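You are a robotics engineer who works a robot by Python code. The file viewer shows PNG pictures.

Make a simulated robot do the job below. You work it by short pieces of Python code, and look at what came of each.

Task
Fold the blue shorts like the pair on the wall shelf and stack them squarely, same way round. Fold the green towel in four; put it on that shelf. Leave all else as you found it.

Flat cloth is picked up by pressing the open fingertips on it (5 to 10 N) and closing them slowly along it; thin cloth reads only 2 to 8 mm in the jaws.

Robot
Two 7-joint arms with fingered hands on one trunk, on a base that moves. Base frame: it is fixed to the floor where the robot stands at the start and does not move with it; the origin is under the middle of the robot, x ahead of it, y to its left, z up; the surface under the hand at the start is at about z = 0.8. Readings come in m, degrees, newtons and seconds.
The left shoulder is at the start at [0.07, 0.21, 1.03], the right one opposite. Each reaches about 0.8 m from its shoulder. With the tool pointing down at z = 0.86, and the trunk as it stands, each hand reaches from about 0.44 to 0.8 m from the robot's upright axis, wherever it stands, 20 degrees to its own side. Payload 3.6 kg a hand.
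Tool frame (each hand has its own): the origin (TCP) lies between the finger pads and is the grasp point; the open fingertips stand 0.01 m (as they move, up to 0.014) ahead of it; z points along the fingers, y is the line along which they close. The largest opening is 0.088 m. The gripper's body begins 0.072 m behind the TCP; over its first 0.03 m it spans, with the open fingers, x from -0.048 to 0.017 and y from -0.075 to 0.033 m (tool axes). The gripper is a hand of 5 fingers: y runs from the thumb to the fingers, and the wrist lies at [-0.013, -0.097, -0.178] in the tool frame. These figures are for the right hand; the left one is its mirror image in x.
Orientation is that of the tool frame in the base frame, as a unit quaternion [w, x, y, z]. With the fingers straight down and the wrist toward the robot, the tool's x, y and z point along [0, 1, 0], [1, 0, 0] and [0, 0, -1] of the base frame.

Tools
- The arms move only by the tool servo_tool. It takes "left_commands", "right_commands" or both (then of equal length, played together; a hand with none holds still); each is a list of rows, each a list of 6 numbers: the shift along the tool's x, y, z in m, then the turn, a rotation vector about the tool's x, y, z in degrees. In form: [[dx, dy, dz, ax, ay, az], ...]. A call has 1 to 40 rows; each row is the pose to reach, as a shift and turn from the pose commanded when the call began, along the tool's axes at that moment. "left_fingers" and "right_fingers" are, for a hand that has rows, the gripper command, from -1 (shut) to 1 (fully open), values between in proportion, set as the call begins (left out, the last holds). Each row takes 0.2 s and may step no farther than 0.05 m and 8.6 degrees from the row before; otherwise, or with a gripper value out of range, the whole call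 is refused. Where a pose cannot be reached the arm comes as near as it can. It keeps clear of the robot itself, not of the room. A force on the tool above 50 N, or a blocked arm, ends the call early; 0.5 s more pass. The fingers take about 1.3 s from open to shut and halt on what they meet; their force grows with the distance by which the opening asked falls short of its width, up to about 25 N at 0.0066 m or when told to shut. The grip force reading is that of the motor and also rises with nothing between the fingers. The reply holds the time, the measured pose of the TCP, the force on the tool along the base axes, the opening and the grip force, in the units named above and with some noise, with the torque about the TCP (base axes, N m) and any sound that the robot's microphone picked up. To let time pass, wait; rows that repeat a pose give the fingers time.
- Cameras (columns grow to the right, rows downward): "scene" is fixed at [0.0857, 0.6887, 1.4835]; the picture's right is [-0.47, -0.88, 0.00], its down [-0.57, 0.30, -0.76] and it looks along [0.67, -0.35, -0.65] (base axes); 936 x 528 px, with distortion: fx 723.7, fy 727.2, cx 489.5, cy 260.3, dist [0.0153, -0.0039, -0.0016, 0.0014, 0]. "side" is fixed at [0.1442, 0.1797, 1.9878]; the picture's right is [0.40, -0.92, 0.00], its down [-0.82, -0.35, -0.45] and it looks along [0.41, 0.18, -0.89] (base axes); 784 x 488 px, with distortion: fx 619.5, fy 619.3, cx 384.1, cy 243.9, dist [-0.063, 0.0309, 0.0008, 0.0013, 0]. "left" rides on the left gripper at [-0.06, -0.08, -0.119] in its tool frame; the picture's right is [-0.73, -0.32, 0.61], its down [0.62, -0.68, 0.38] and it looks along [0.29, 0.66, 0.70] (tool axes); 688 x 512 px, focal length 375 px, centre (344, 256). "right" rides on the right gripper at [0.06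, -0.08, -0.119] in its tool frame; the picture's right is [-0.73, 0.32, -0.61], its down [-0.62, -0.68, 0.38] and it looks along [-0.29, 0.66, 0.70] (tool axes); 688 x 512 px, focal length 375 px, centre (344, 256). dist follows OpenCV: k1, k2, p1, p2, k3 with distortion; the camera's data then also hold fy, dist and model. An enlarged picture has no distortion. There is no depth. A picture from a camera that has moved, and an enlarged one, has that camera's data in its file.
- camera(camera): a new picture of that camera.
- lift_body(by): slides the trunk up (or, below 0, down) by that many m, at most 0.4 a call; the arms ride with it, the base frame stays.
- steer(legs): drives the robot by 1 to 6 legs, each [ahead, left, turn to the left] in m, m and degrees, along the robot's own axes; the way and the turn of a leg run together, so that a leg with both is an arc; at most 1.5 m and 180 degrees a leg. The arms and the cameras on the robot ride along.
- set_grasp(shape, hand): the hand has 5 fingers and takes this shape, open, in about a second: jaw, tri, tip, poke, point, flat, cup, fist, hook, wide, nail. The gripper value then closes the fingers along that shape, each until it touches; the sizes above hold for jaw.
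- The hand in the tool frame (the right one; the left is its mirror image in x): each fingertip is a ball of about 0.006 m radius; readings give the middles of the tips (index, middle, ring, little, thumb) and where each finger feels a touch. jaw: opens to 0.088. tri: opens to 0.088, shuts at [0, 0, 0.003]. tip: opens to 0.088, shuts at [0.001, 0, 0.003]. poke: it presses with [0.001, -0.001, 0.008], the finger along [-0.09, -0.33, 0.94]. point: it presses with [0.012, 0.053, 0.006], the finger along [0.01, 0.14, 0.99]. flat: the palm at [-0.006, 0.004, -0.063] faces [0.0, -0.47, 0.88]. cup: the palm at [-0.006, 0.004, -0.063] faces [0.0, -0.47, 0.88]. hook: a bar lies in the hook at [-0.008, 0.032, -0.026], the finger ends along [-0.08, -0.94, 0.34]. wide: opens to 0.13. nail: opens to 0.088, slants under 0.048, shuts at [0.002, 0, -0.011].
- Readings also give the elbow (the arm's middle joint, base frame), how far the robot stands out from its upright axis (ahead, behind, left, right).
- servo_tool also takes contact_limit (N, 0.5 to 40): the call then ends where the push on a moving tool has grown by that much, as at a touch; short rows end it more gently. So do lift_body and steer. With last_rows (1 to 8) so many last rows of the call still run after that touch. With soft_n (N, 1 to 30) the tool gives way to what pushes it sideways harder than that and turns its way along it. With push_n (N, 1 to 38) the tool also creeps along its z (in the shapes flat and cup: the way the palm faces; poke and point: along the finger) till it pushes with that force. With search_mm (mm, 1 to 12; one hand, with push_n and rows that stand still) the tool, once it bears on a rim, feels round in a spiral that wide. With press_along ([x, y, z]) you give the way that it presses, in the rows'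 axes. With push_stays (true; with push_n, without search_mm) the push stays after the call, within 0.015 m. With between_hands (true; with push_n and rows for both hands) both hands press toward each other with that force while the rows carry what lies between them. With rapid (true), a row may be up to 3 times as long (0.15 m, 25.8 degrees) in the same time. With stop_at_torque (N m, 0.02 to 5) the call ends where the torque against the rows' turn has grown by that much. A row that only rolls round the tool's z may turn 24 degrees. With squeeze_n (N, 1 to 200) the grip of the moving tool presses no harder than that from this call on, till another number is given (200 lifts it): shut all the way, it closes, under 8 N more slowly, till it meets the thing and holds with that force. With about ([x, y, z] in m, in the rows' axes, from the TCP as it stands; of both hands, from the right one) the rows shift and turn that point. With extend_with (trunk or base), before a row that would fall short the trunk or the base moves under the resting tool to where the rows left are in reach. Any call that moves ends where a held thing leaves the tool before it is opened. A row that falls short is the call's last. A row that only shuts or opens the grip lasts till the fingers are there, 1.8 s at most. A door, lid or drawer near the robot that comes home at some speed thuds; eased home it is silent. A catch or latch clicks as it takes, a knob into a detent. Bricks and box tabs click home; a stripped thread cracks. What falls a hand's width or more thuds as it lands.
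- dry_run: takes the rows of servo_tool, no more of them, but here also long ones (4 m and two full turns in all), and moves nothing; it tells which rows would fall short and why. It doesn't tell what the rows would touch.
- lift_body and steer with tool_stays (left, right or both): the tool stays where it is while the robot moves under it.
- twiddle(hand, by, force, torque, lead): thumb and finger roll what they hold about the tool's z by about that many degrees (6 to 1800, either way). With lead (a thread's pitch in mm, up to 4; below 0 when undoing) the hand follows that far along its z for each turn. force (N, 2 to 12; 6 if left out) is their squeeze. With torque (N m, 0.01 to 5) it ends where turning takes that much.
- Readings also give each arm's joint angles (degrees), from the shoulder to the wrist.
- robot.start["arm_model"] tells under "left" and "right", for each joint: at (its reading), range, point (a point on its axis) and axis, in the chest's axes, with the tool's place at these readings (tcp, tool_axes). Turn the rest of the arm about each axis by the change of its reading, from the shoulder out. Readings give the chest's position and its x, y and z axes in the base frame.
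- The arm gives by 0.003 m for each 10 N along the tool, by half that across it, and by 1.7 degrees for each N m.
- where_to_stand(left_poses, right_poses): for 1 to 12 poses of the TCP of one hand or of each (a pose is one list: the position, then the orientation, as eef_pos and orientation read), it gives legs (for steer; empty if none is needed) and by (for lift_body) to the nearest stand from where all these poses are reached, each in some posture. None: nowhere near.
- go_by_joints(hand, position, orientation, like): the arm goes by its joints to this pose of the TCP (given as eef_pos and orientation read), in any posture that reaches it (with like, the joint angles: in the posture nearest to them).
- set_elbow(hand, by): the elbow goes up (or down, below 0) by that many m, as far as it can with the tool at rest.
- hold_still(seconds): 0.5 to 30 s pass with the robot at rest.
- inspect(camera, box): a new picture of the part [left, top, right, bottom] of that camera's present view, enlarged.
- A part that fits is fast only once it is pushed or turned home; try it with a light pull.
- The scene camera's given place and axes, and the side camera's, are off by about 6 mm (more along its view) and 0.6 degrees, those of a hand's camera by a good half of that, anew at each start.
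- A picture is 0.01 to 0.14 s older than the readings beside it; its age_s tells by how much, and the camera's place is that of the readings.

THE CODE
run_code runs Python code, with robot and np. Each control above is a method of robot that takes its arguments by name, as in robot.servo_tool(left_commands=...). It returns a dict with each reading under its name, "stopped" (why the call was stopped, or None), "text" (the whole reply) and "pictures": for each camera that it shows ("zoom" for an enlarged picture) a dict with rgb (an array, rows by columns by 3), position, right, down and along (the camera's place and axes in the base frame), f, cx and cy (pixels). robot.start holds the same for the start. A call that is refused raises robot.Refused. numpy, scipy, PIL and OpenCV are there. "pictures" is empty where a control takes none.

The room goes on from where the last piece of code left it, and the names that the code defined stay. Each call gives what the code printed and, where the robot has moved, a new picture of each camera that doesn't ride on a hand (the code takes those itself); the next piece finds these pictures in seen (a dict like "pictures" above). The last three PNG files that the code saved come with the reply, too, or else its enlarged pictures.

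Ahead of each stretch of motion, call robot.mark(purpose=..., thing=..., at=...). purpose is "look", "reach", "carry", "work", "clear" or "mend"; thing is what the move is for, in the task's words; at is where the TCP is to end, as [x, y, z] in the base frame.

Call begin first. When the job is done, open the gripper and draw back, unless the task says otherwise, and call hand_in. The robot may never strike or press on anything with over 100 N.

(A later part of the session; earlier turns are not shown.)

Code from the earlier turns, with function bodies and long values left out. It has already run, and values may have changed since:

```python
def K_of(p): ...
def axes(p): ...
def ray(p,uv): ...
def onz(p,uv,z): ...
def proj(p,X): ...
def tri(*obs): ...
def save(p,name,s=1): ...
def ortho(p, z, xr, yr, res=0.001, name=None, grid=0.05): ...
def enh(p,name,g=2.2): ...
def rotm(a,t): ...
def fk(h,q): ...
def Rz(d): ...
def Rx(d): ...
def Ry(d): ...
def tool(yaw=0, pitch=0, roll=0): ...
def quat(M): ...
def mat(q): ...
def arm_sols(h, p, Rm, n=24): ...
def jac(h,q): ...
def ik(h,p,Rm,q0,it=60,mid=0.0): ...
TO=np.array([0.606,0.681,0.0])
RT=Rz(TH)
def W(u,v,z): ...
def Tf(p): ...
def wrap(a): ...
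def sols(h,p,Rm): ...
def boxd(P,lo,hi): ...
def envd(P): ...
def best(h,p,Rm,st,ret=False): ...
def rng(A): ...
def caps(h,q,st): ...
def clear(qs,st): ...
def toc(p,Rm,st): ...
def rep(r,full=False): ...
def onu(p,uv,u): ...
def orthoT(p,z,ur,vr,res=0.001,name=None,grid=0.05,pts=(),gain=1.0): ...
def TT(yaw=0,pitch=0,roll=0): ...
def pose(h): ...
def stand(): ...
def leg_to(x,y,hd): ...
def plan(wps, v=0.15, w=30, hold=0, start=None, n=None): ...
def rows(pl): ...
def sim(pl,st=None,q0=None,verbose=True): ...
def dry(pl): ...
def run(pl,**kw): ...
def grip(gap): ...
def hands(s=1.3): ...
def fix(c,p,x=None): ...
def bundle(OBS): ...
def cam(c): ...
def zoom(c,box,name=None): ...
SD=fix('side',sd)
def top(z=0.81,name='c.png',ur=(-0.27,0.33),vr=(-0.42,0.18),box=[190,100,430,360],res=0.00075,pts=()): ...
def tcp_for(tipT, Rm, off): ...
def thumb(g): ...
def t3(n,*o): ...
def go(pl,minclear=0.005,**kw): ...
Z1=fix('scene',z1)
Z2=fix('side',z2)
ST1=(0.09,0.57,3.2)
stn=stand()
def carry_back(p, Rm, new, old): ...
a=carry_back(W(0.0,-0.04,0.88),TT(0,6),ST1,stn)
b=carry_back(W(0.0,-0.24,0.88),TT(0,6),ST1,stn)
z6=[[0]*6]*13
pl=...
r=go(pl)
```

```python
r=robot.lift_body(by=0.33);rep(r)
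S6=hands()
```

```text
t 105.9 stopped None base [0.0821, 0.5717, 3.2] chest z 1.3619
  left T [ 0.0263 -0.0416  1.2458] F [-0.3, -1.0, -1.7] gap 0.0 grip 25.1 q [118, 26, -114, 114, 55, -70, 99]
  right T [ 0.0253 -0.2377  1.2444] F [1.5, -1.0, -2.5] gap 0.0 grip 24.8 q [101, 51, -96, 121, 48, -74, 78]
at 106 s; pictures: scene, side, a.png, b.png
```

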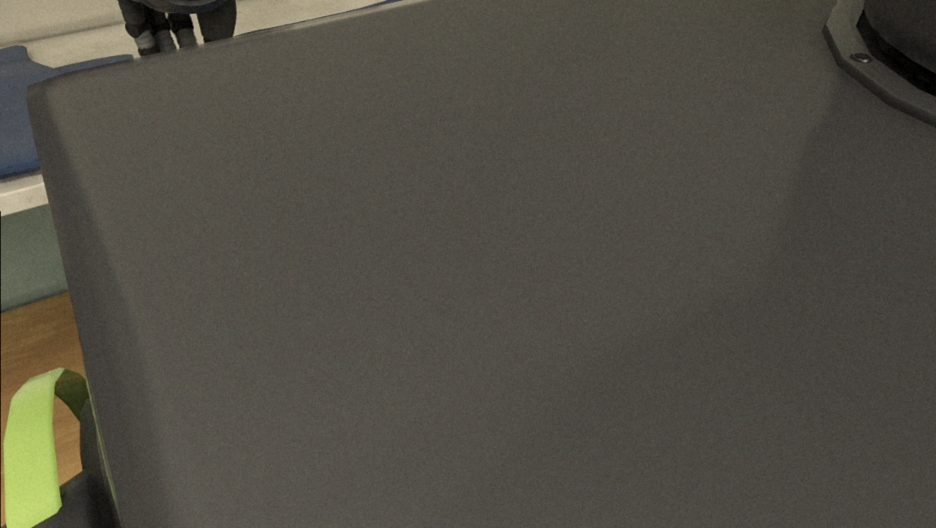

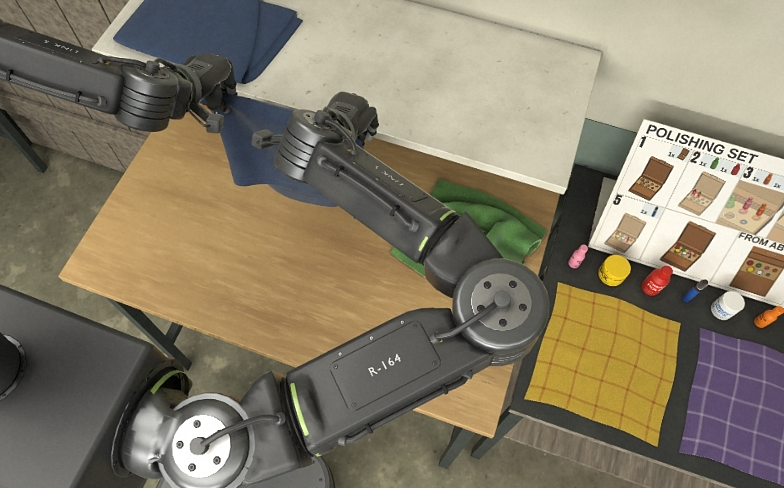

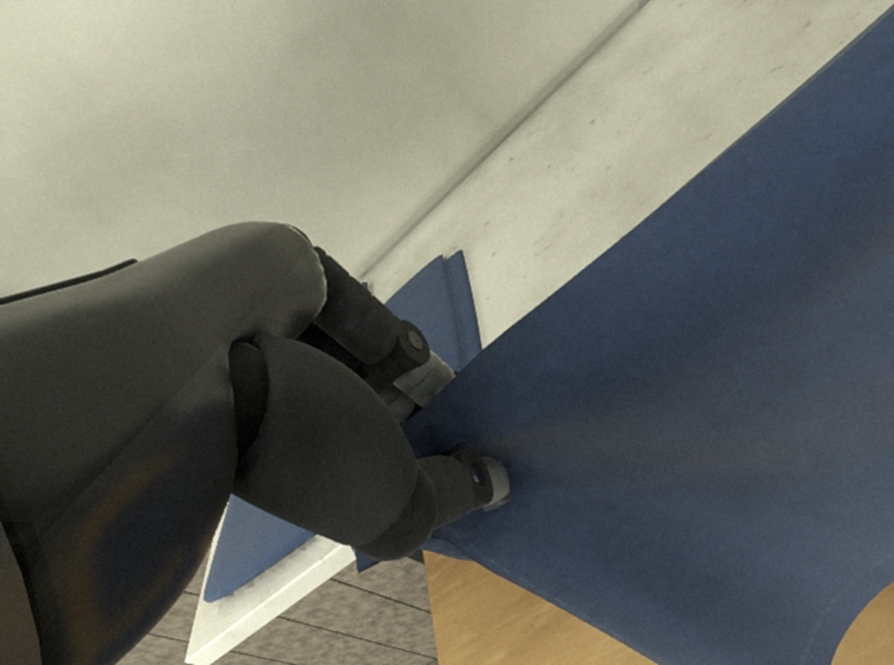

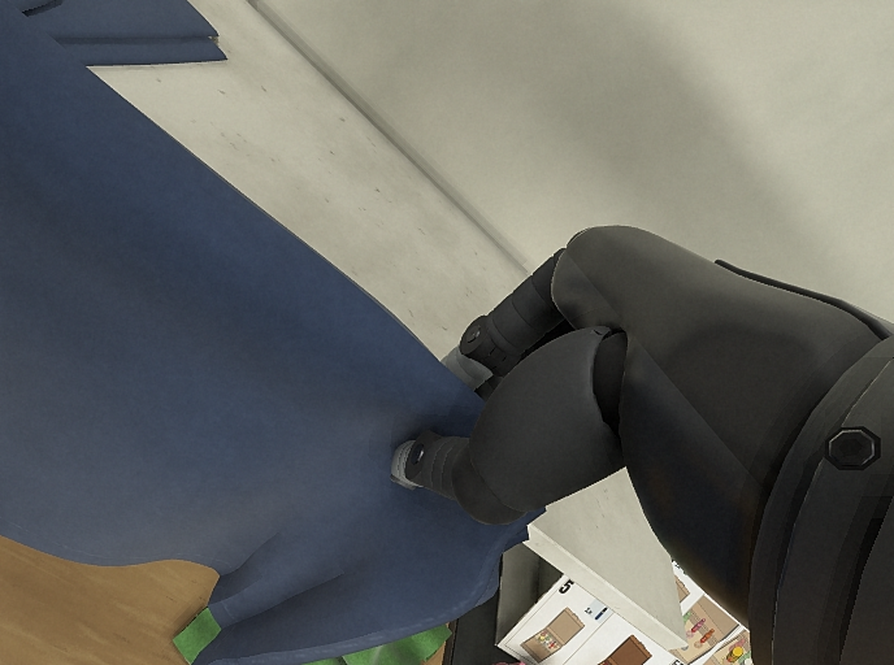

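```python
Lc,Rc=S6['left'],S6['right']
t3('sample FL',(Lc,(205/1.3,601/1.3)),(SD,(113,39)))
t3('outer leg',(Lc,(462/1.3,250/1.3)),(Rc,(228/1.3,59/1.3)),(Z2,(622,117)),(Z1,(839,127)))
t3('inner leg',(Lc,(443/1.3,255/1.3)),(Rc,(219/1.3,37/1.3)),(Z2,(590,72)),(Z1,(724,108)))
t3('shelf FL',(Lc,(184/1.3,661/1.3)),(SD,(92,49)))
print('left edge',[Tf(onz(Lc,np.array(uv)/1.3,1.152)) for uv in ((204,598),(228,500))])
print('wall line',[Tf(onz(Rc,np.array(uv)/1.3,1.14)) for uv in ((255,0),(528,272))],[Tf(onz(Lc,np.array(uv)/1.3,1.14)) for uv in ((645,0),(370,275))])
SHELF=(np.array([0.112,-0.58,1.115]),np.array([0.45,0.32,1.142]));TABLE=(np.array([-0.235,-0.61,0.76]),np.array([0.45,0.35,0.80]))
def envd(P):
    T=(P-TO)@RT
    return np.minimum(np.minimum(boxd(T,*SHELF),boxd(T,*TABLE)),0.42-T[...,0])
def pair(u,z,pit,vl=0.246,rot=-2,sep=0.195):
    a=W(u,vl,z);return {'left':(a,TT(rot,pit)),'right':(a+RT@Rz(rot)@np.array([0,-sep,0]),TT(rot,pit))}
for st in ((0.165,0.67,10,1.36),(0.18,0.66,10,1.36),(0.15,0.70,6,1.36),(0.19,0.65,12,1.36)):
    o=[]
    for u,z,pit in ((0.37,1.43,60),(0.36,1.39,58),(0.26,1.28,50),(0.165,1.185,45),(0.08,1.19,45)):
        P=pair(u,z,pit);o.append(tuple(round(float(best(h,*P[h],st)),2) for h in P))
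    c=np.array(st[:2])+(Rz(st[2])@[0.14,0.14,0])[:2]
    print(st,o,'leg gap',round(np.linalg.norm(c-[0.38,0.968])-0.11,3))
```

```text
sample FL [0.1461 0.2891 1.1495] [0.0011, 0.0011]
outer leg [ 0.3156 -0.0265  1.1418] [0.0001, 0.0025, 0.0019, 0.0008]
inner leg [ 0.3301 -0.0081  1.1439] [0.0001, 0.0026, 0.0021, 0.0011]
shelf FL [0.1182 0.3231 1.1389] [0.0007, 0.0007]
left edge [array([0.1483, 0.2873, 1.152 ]), array([0.238 , 0.2838, 1.152 ])]
wall line [array([0.4515, 0.025 , 1.14  ]), array([ 0.443 , -0.3681,  1.14  ])] [array([ 0.4491, -0.2966,  1.14  ]), array([0.4283, 0.0889, 1.14  ])]
(0.165, 0.67, 10, 1.36) [(1.26, 1.43), (1.56, 1.68), (2.77, 1.3), (2.25, 0.87), (0.97, 0.32)] leg gap 0.06
(0.18, 0.66, 10, 1.36) [(1.57, 1.61), (1.82, 1.71), (2.74, 1.19), (2.04, 0.69), (0.8, 0.24)] leg gap 0.06
(0.15, 0.7, 6, 1.36) [(1.33, 1.03), (1.61, 1.35), (2.53, 1.46), (2.2, 0.99), (0.92, 0.57)] leg gap 0.045
(0.19, 0.65, 12, 1.36) [(1.59, 1.63), (1.84, 1.59), (2.81, 1.03), (2.04, 0.67), (0.8, 0.11)] leg gap 0.063
at 106 s; pictures: none, as the robot has not moved
```

```python
ST2=(0.16,0.68,9.0);stn=stand()
P=pair(0.17,1.44,58);A={h:carry_back(*P[h],ST2,stn) for h in P}
print({h:Tf(A[h][0]) for h in A})
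wp={}
for h in A:
    p0,R0=pose(h);pm=p0*0.5+A[h][0]*0.5;tm=Tf(pm);pm=W(0.03,tm[1],1.37)
    wp[h]=[(pm,TT(-4,42)),A[h]]
r=go(plan(wp,v=0.14,w=30))
r=robot.steer(legs=[leg_to(*ST2)]);rep(r)
S6=hands()
```

```text
{'left': array([0.1055, 0.0789, 1.44  ]), 'right': array([ 0.079 , -0.1143,  1.44  ])}
sim rows 11 err 0.0 {'left': 0.17, 'right': 0.169, 'arms': 0.015} {'left': [115, 52, -104, 113, 10, -51, 94], 'right': [136, 14, -125, 108, 31, -81, 118]}
t 110.0 stopped None base [0.0821, 0.5717, 3.2] chest z 1.363
  left T [0.1034 0.0782 1.4417] F [-1.0, -2.0, -1.2] gap 0.0 grip 24.3 q [126, 52, -116, 116, 9, -52, 102]
  right T [ 0.0779 -0.1134  1.441 ] F [1.2, -2.0, -1.3] gap 0.0 grip 25.0 q [139, 12, -127, 110, 33, -81, 122]
t 112.3 stopped None base [0.1626, 0.6811, 8.8] chest z 1.363
  left T [0.1666 0.2439 1.4424] F [-0.8, -1.8, -0.8] gap 0.0 grip 24.8 q [126, 51, -116, 116, 9, -52, 102]
  right T [0.1603 0.0506 1.4415] F [1.5, -0.8, -0.8] gap 0.0 grip 25.7 q [139, 12, -127, 110, 33, -81, 122]
at 113 s; pictures: scene, side, a.png, b.png
```

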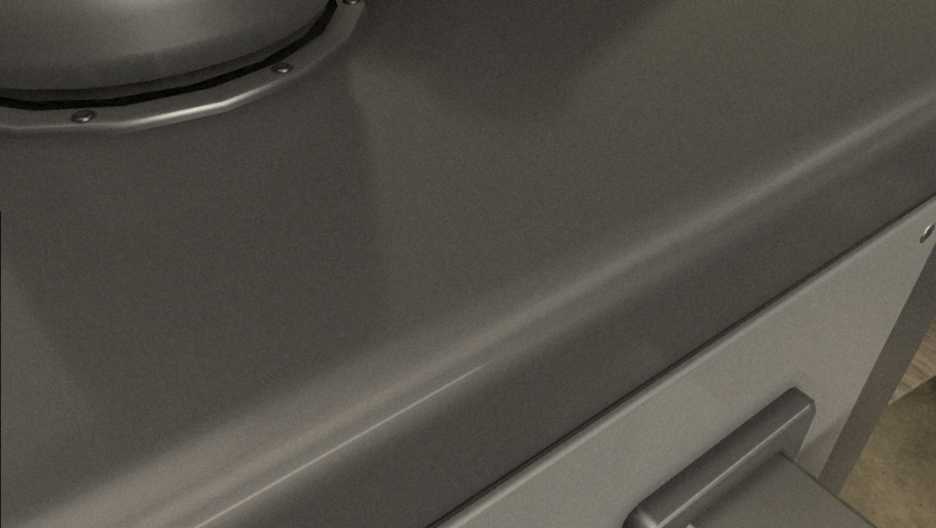

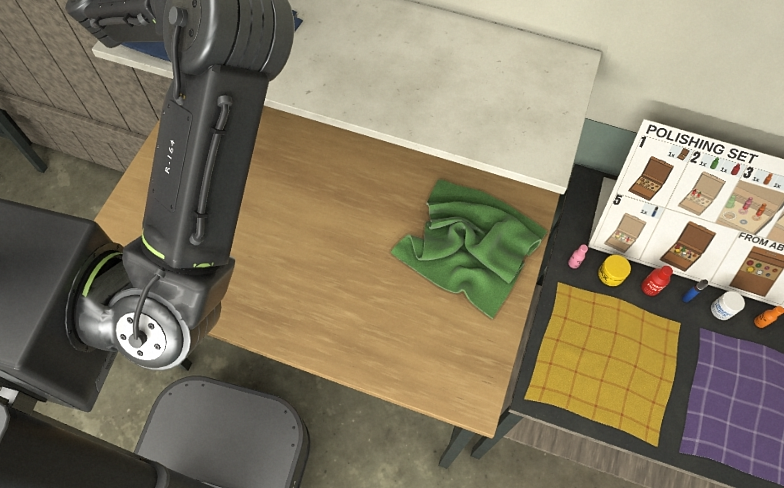

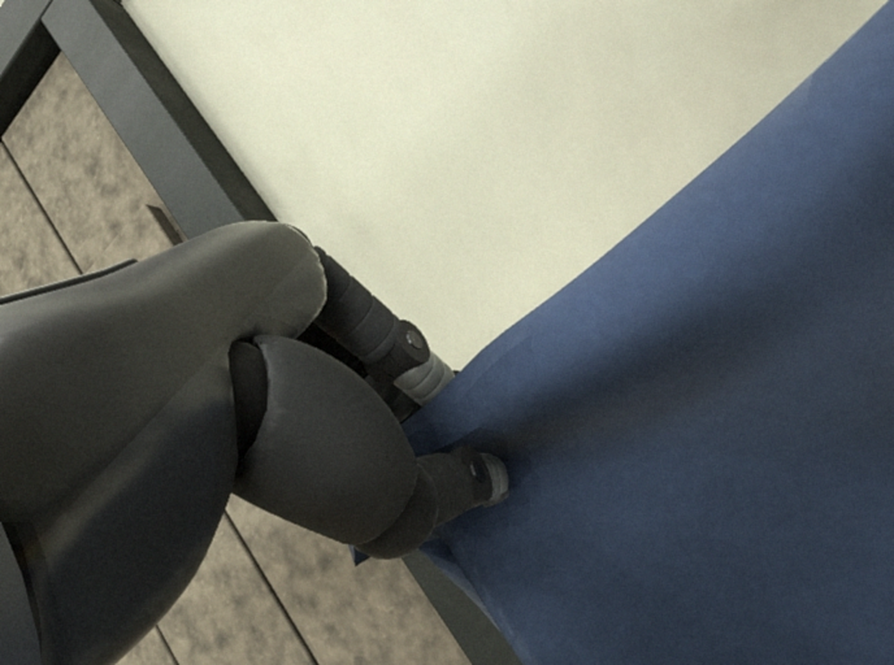

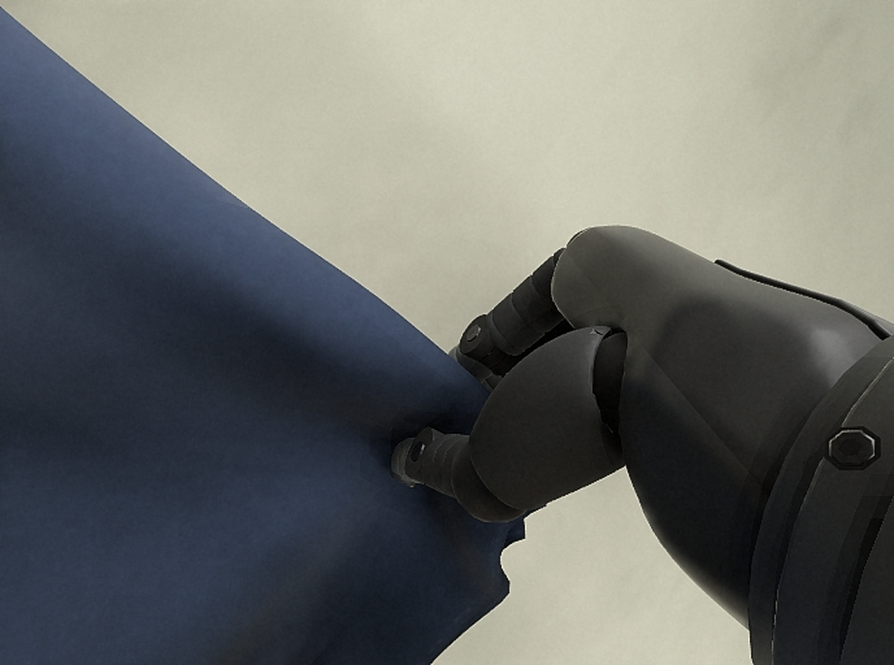

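```python
def vline(u): return 0.288-0.042-np.tan(np.radians(2.2))*(u-0.147)
def pairs(L,**k):
    Ps=[pair(u,z,p,vl=vline(u),rot=-2.2,**k) for u,z,p in L];return {h:[P[h] for P in Ps] for h in('left','right')}
r=go(plan(pairs([(0.33,1.442,58),(0.388,1.425,58)]),v=0.10))
print(r['left_elbow'],r['right_elbow'])
S6=hands()
```

```text
sim rows 13 err 0.0 {'left': 0.051, 'right': 0.06, 'arms': 0.014} {'left': [99, 14, -95, 36, 7, -14, 89], 'right': [103, 3, -106, 42, 13, -45, 95]}
t 119.6 stopped None base [0.1627, 0.6812, 8.8] chest z 1.3631
  left T [0.3884 0.2389 1.4243] F [-0.7, -1.8, -0.7] gap 0.0 grip 24.3 q [104, 16, -109, 43, 3, -18, 107]
  right T [0.3808 0.0438 1.425 ] F [1.2, -1.1, -1.0] gap 0.0 grip 24.8 q [109, 4, -116, 48, 18, -47, 102]
[0.484, 1.001, 1.429] [0.558, 0.532, 1.449]
at 120 s; pictures: scene, side, a.png, b.png
```

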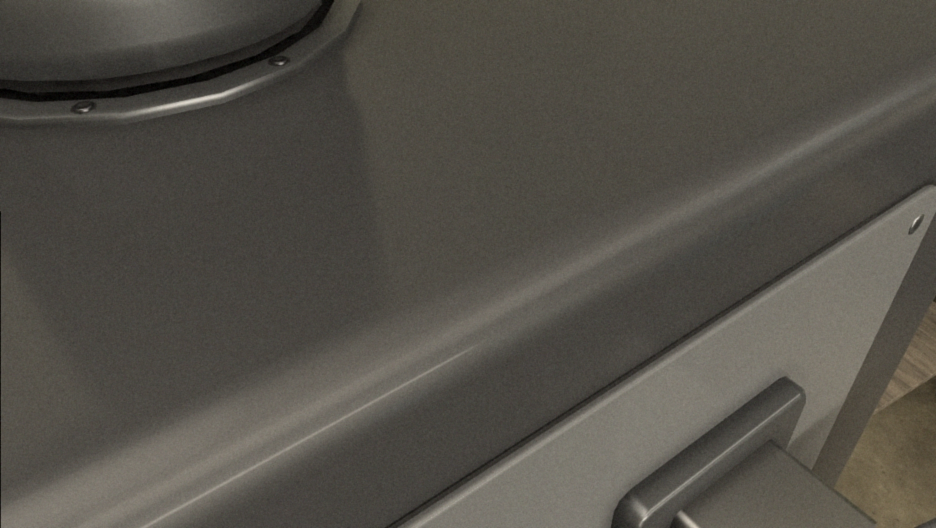

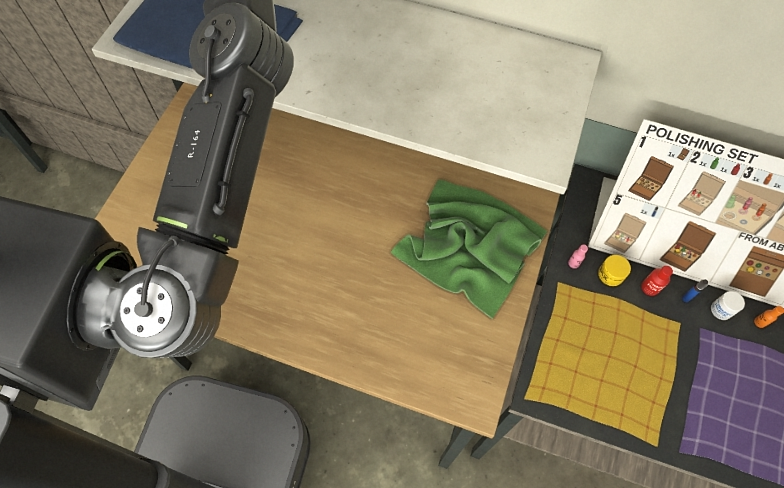

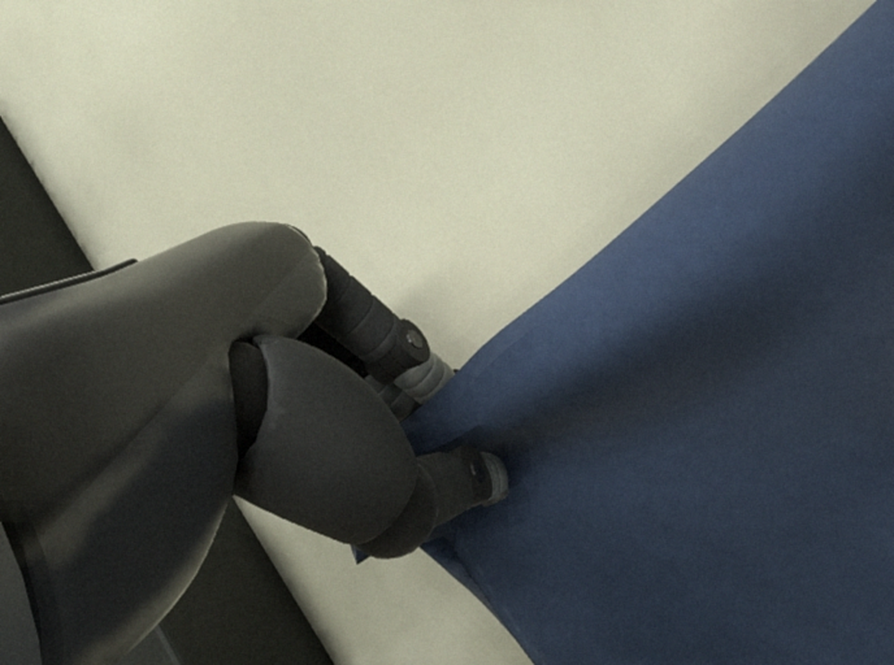

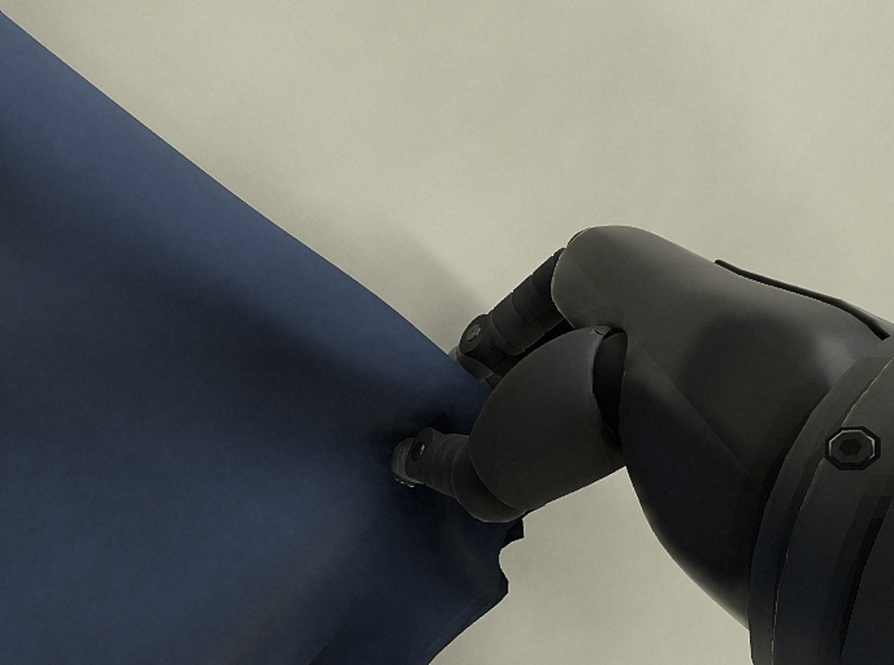

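```python
r=go(plan(pairs([(0.382,1.395,58),(0.335,1.358,56),(0.27,1.293,53),(0.215,1.238,50)]),v=0.075))
print(r['left_elbow'],r['right_elbow'])
S6=hands();za=zoom('side',[90,0,330,150],'c.png')
```

```text
sim rows 19 err 0.0 {'left': 0.051, 'right': 0.06, 'arms': 0.015} {'left': [76, 47, -87, 102, -12, -47, 94], 'right': [63, 20, -73, 99, -19, -81, 79]}
t 125.8 stopped None base [0.1627, 0.6811, 8.8] chest z 1.3633
  left T [0.2149 0.2435 1.2379] F [-0.1, -1.4, 0.0] gap 0.0 grip 25.0 q [96, 46, -113, 104, -13, -51, 112]
  right T [0.2075 0.0496 1.2377] F [1.7, -1.1, 0.9] gap 0.0 grip 24.9 q [116, 5, -139, 100, 22, -81, 136]
[0.401, 1.132, 1.375] [0.549, 0.52, 1.479]
at 126 s; pictures: scene, side, a.png, b.png, c.png
```

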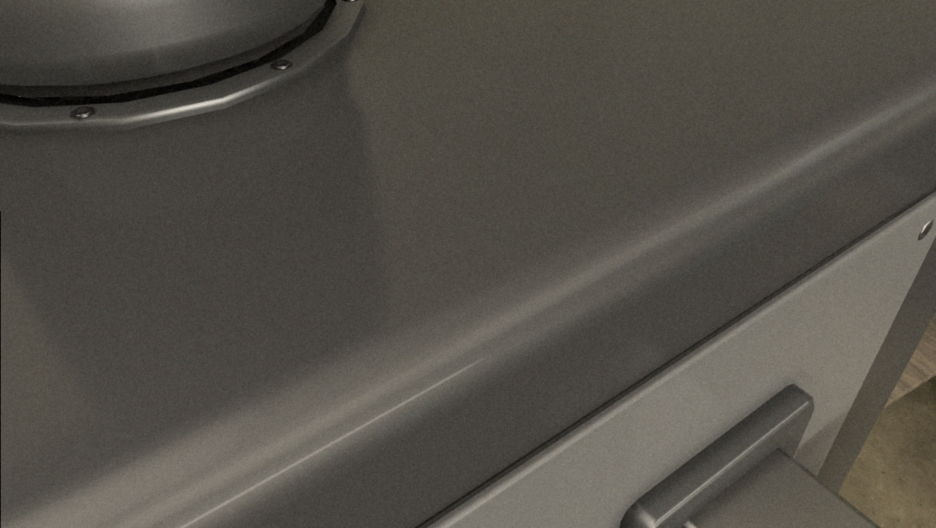

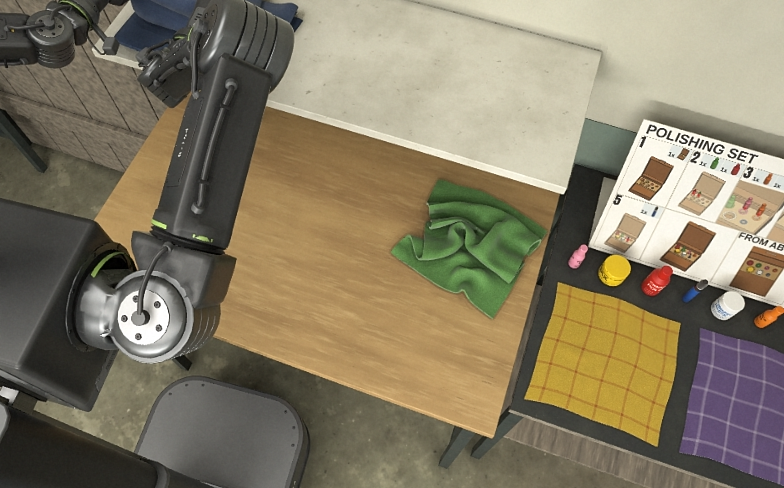

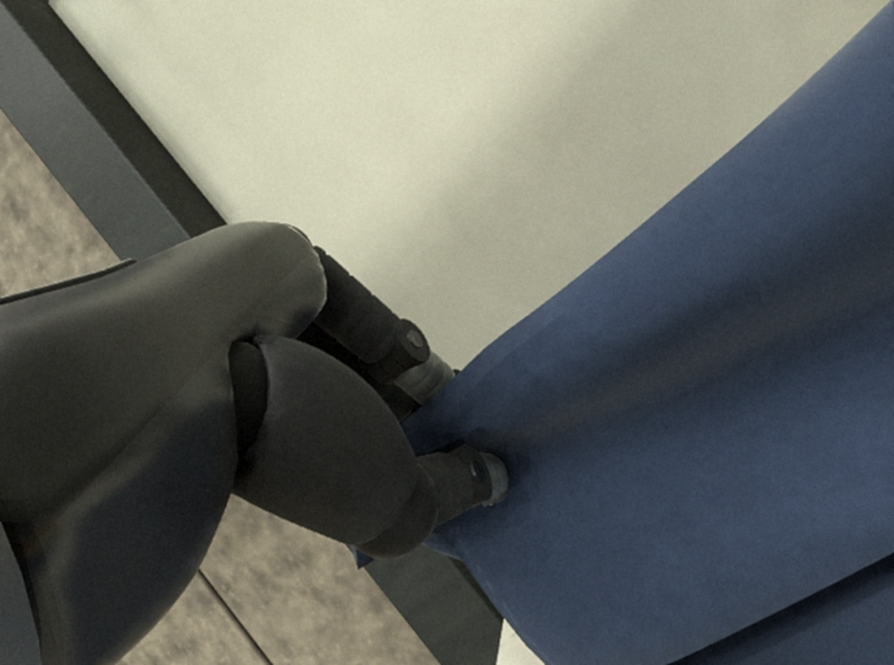

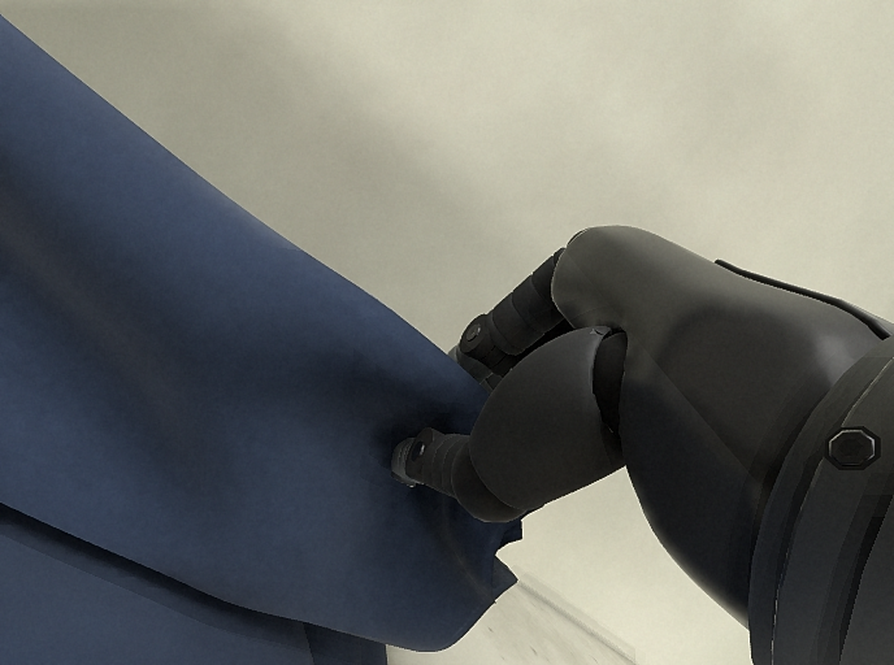

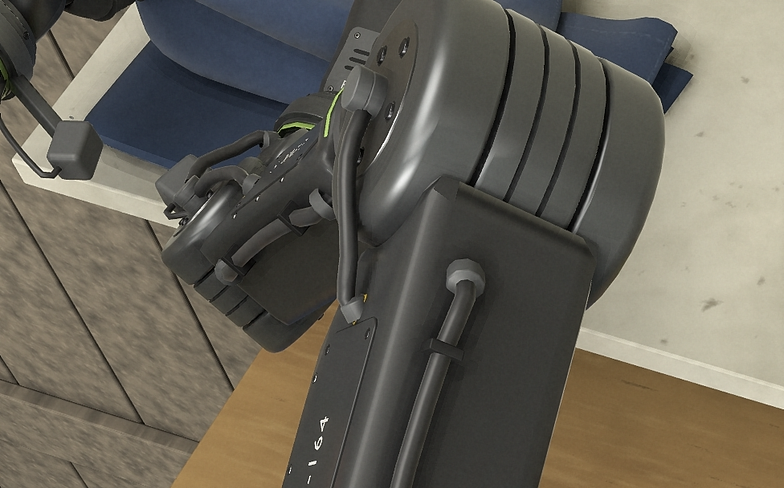

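```python
robot.mark(purpose='carry',thing='blue shorts',at=pair(0.163,1.189,45)['right'][0].tolist())
r=go(plan(pairs([(0.185,1.207,47),(0.163,1.189,45)]),v=0.06))
print(r['left_elbow'],r['right_elbow'])
S6=hands();za=zoom('side',[90,0,330,150],'c.png')
```

```text
sim rows 7 err 0.0002 {'left': 0.045, 'right': 0.046, 'arms': 0.014} {'left': [82, 52, -102, 112, -13, -53, 103], 'right': [119, -5, -147, 107, 30, -81, 149]}
t 127.9 stopped None base [0.1627, 0.6812, 8.8] chest z 1.3621
  left T [0.1629 0.2461 1.1899] F [0.4, -1.5, 3.2] gap 0.0 grip 25.1 q [93, 50, -115, 114, -13, -56, 111]
  right T [0.1568 0.0512 1.1906] F [2.2, -2.9, 0.6] gap 0.0 grip 24.6 q [120, -4, -146, 108, 30, -81, 149]
[0.381, 1.149, 1.361] [0.532, 0.564, 1.495]
at 128 s; pictures: scene, side, a.png, b.png, c.png
```

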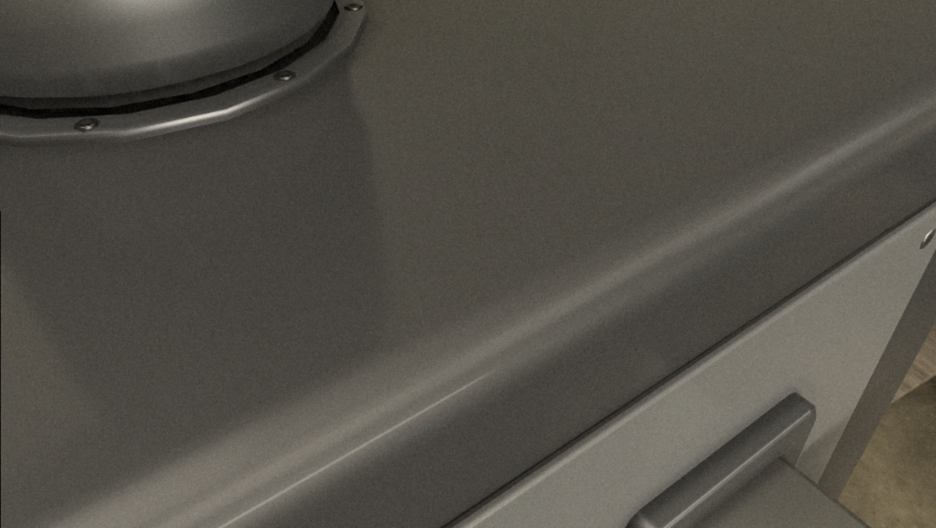

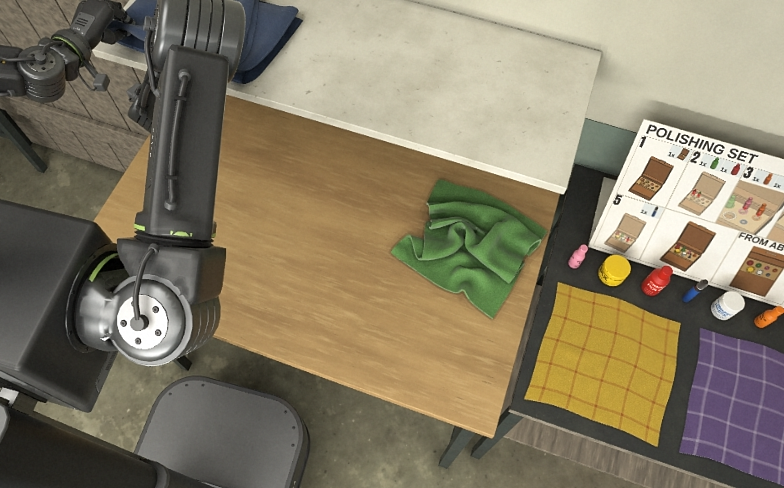

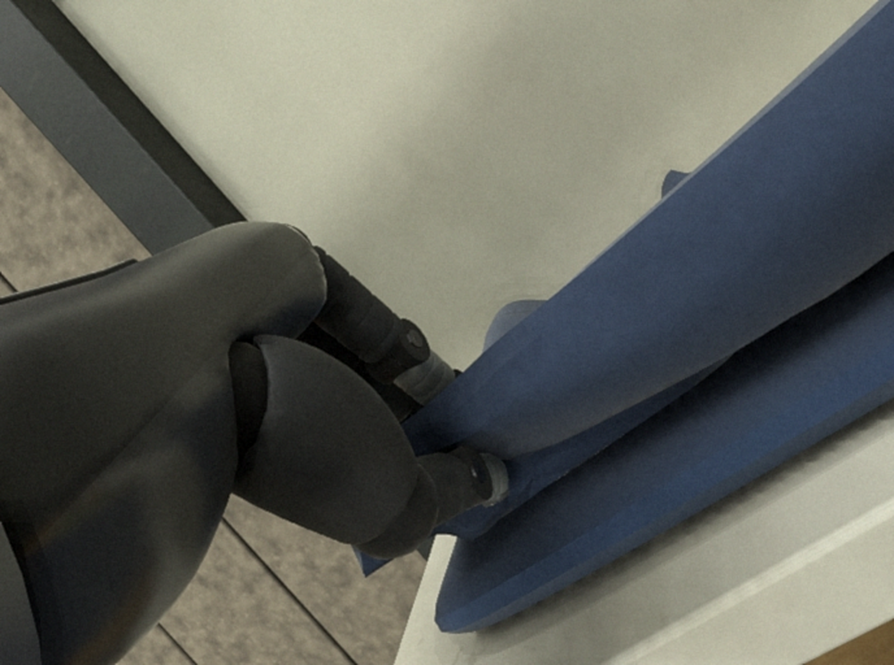

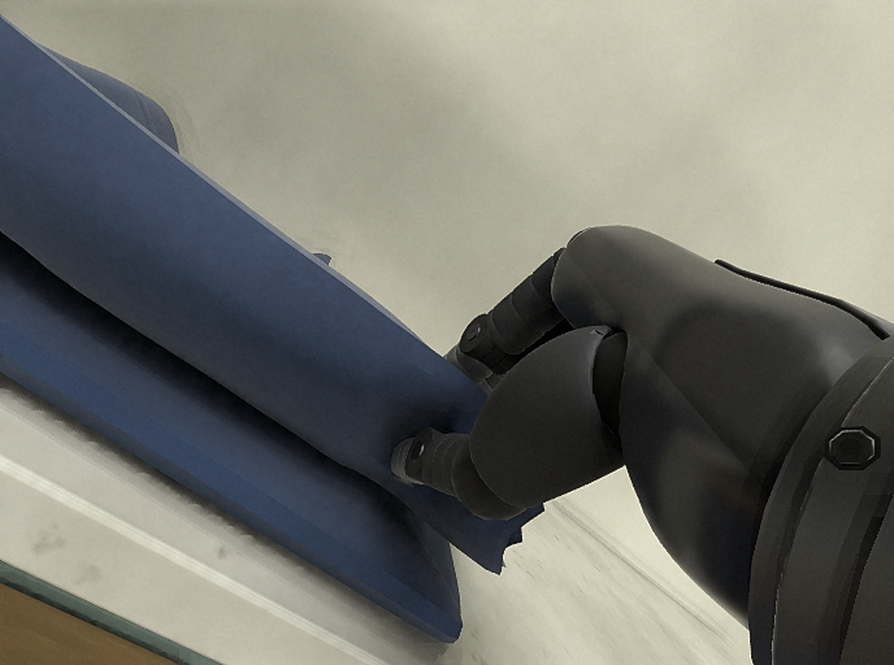

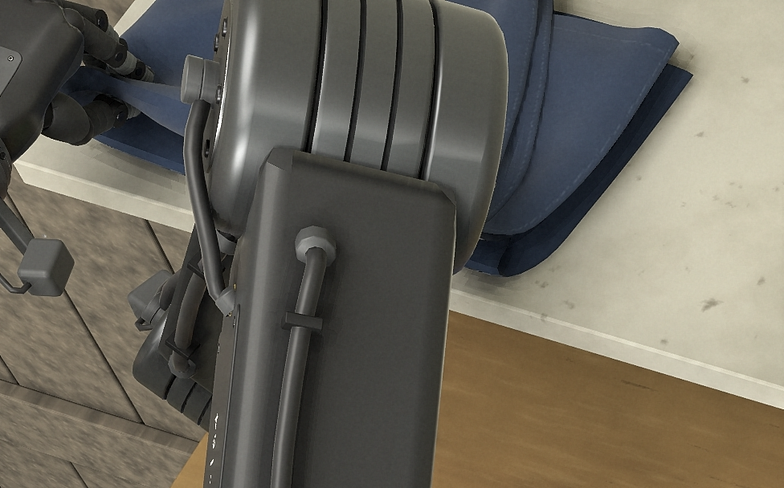

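```python
Lc,Rc=S6['left'],S6['right']
for z in (1.152,1.16):print(z,'my leg corner',Tf(onz(za,(678,42),z)))
t3('waist right corner',(Lc,(668/1.3,171/1.3)),(Rc,(329/1.3,255/1.3)))
t3('waist left',(Lc,(515/1.3,301/1.3)),(Rc,(168/1.3,125/1.3)))
for v in (0.28,0.286,0.292):
    o,d=ray(Lc,(365/1.3,575/1.3));ot=Tf(o);dt=d@RT;print('left tip if v',v,ot+dt*(v-ot[1])/dt[1])
for v in (0.008,0.0):
    o,d=ray(Rc,(500/1.3,573/1.3));ot=Tf(o);dt=d@RT;print('right tip if v',v,ot+dt*(v-ot[1])/dt[1])
t3('sample FR',(Rc,(460/1.3,625/1.3)),(Z2,(297,440)))
p=zoom('left',[230,330,450,512]);enh(p,'a.png',1.6)
p=zoom('right',[270,330,490,512]);enh(p,'b.png',1.9)
```

```text
1.152 my leg corner [ 0.3272 -0.0111  1.152 ]
1.16 my leg corner [ 0.3195 -0.0155  1.16  ]
waist right corner [0.3985 0.0984 1.1914] [0.0003, 0.0003]
waist left [0.4254 0.2389 1.1877] [0.0021, 0.0021]
left tip if v 0.28 [0.1308 0.28   1.1818]
left tip if v 0.286 [0.1381 0.286  1.1793]
left tip if v 0.292 [0.1454 0.292  1.1768]
right tip if v 0.008 [0.1421 0.008  1.169 ]
right tip if v 0.0 [0.1513 0.     1.1652]
sample FR [0.1318 0.0137 1.1522] [0.0015, 0.0015]
at 128 s; pictures: a.png, b.png
```

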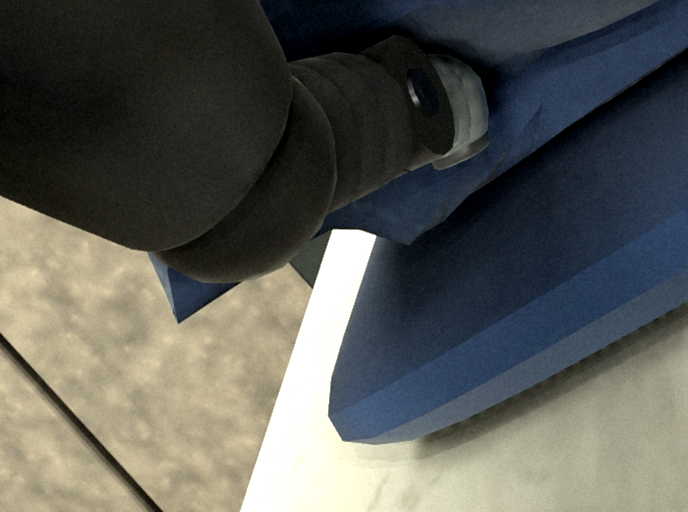

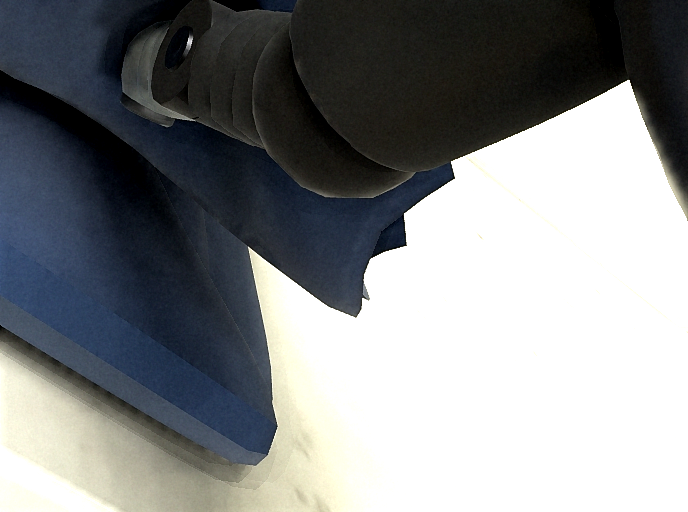

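```python
r=go(plan(pairs([(0.155,1.191,45)]),n=2))
robot.mark(purpose='clear',thing='blue shorts',at=pair(0.05,1.21,45)['right'][0].tolist())
wp={h:[(pose(h)[0]+pose(h)[1]@np.array([0,0.021,-0.002]),None)] for h in('left','right')}
r=go(plan(wp,n=5),left_fingers=grip(0.045),right_fingers=grip(0.045))
S6=hands();za=zoom('side',[90,0,330,150],'c.png')
```

```text
sim rows 2 err 0.0018 {'left': 0.046, 'right': 0.048, 'arms': 0.015} {'left': [89, 52, -111, 114, -13, -55, 108], 'right': [121, -5, -147, 108, 31, -81, 150]}
Traceback (most recent call last):
  File "code65", line 2, in <module>
    r=go(plan(pairs([(0.155,1.191,45)]),n=2))
  File "code52", line 10, in go
    raise RuntimeError('not run: '+d['text'][:500])
RuntimeError: not run: right hand would fall short: row 1, 2 (row 1: joint 3, 6 at its end (1 is at the shoulder); short by 0.006 m and 1.0 degrees; another posture of the arm reaches the last pose; with extend_with the robot looks for a place from which the rows are in reach)
left fingertips at the last pose, as now bent (base frame): [[0.75, 0.928, 1.188], [0.75, 0.944, 1.187], [0.746, 0.957, 1.189], [0.74, 0.969, 1.197], [0.737, 0.933, 1.177]]
right fingertips at the last pose, as now bent (base frame): [[0.752, 0.
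at 128 s; pictures: scene, side
```

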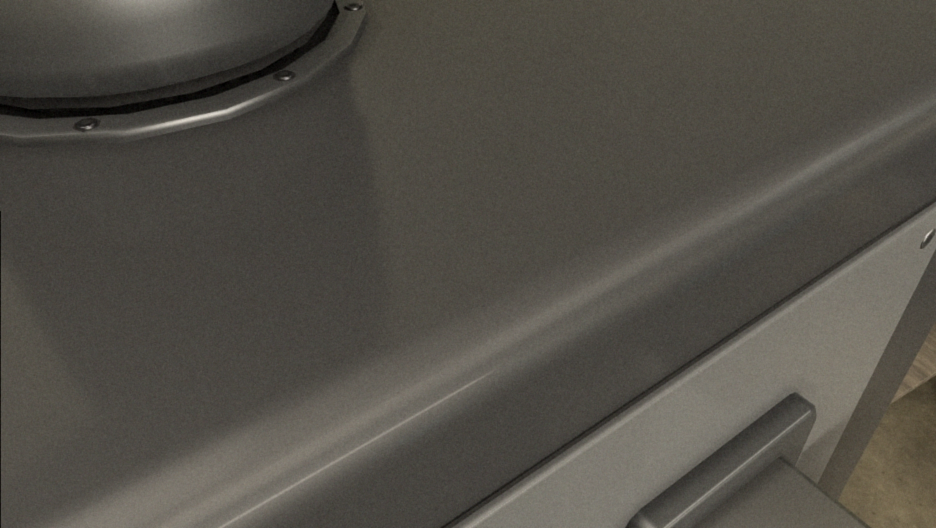

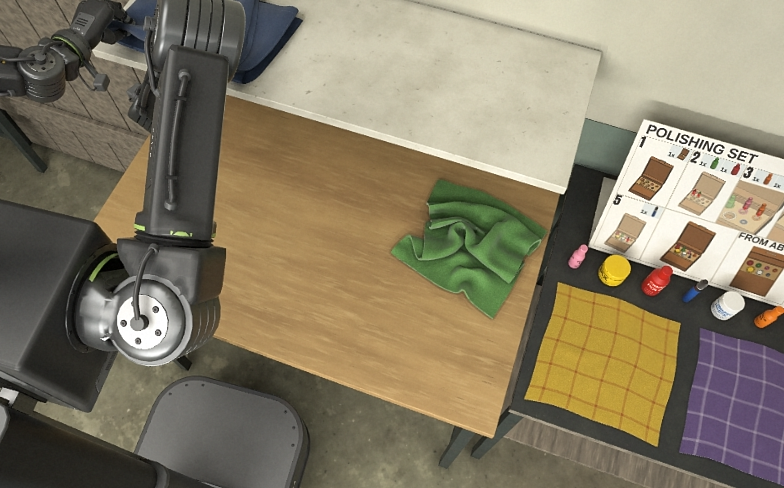

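```python
wp=pairs([(0.155,1.191,45)]);wp['right']=[(wp['right'][0][0],TT(5,43))]
r=go(plan(wp,n=2))
robot.mark(purpose='clear',thing='blue shorts',at=pair(0.05,1.21,45)['right'][0].tolist())
wp={h:[(pose(h)[0]+pose(h)[1]@np.array([0,0.021,-0.002]),None)] for h in('left','right')}
r=go(plan(wp,n=5),left_fingers=grip(0.045),right_fingers=grip(0.045))
S6=hands();za=zoom('side',[90,0,330,150],'c.png')
```

```text
sim rows 2 err 0.0 {'left': 0.046, 'right': 0.049, 'arms': 0.024} {'left': [89, 52, -111, 114, -13, -55, 108], 'right': [117, 6, -142, 111, 19, -79, 141]}
t 128.8 stopped None base [0.1627, 0.6812, 8.8] chest z 1.3639
  left T [0.1558 0.2446 1.19  ] F [-0.1, -1.4, 0.2] gap 0.0 grip 24.9 q [93, 51, -116, 115, -14, -57, 111]
  right T [0.1468 0.05   1.1899] F [2.4, -1.9, 0.1] gap 0.0 grip 25.0 q [120, 1, -146, 113, 21, -80, 148]
sim rows 5 err 0.0 {'left': 0.048, 'right': 0.05, 'arms': 0.031} {'left': [87, 51, -105, 111, -10, -53, 103], 'right': [110, 15, -131, 109, 14, -80, 128]}
t 130.7 stopped None base [0.1627, 0.6811, 8.8] chest z 1.362
  left T [0.1686 0.2447 1.2063] F [-0.8, -1.5, -0.3] gap 0.0455 grip 0.1 q [95, 50, -115, 114, -10, -55, 110]
  right T [0.1599 0.0513 1.2061] F [0.7, -1.2, 0.5] gap 0.045 grip 0.1 q [117, 8, -139, 112, 19, -79, 138]
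at 131 s; pictures: scene, side, a.png, b.png, c.png
```

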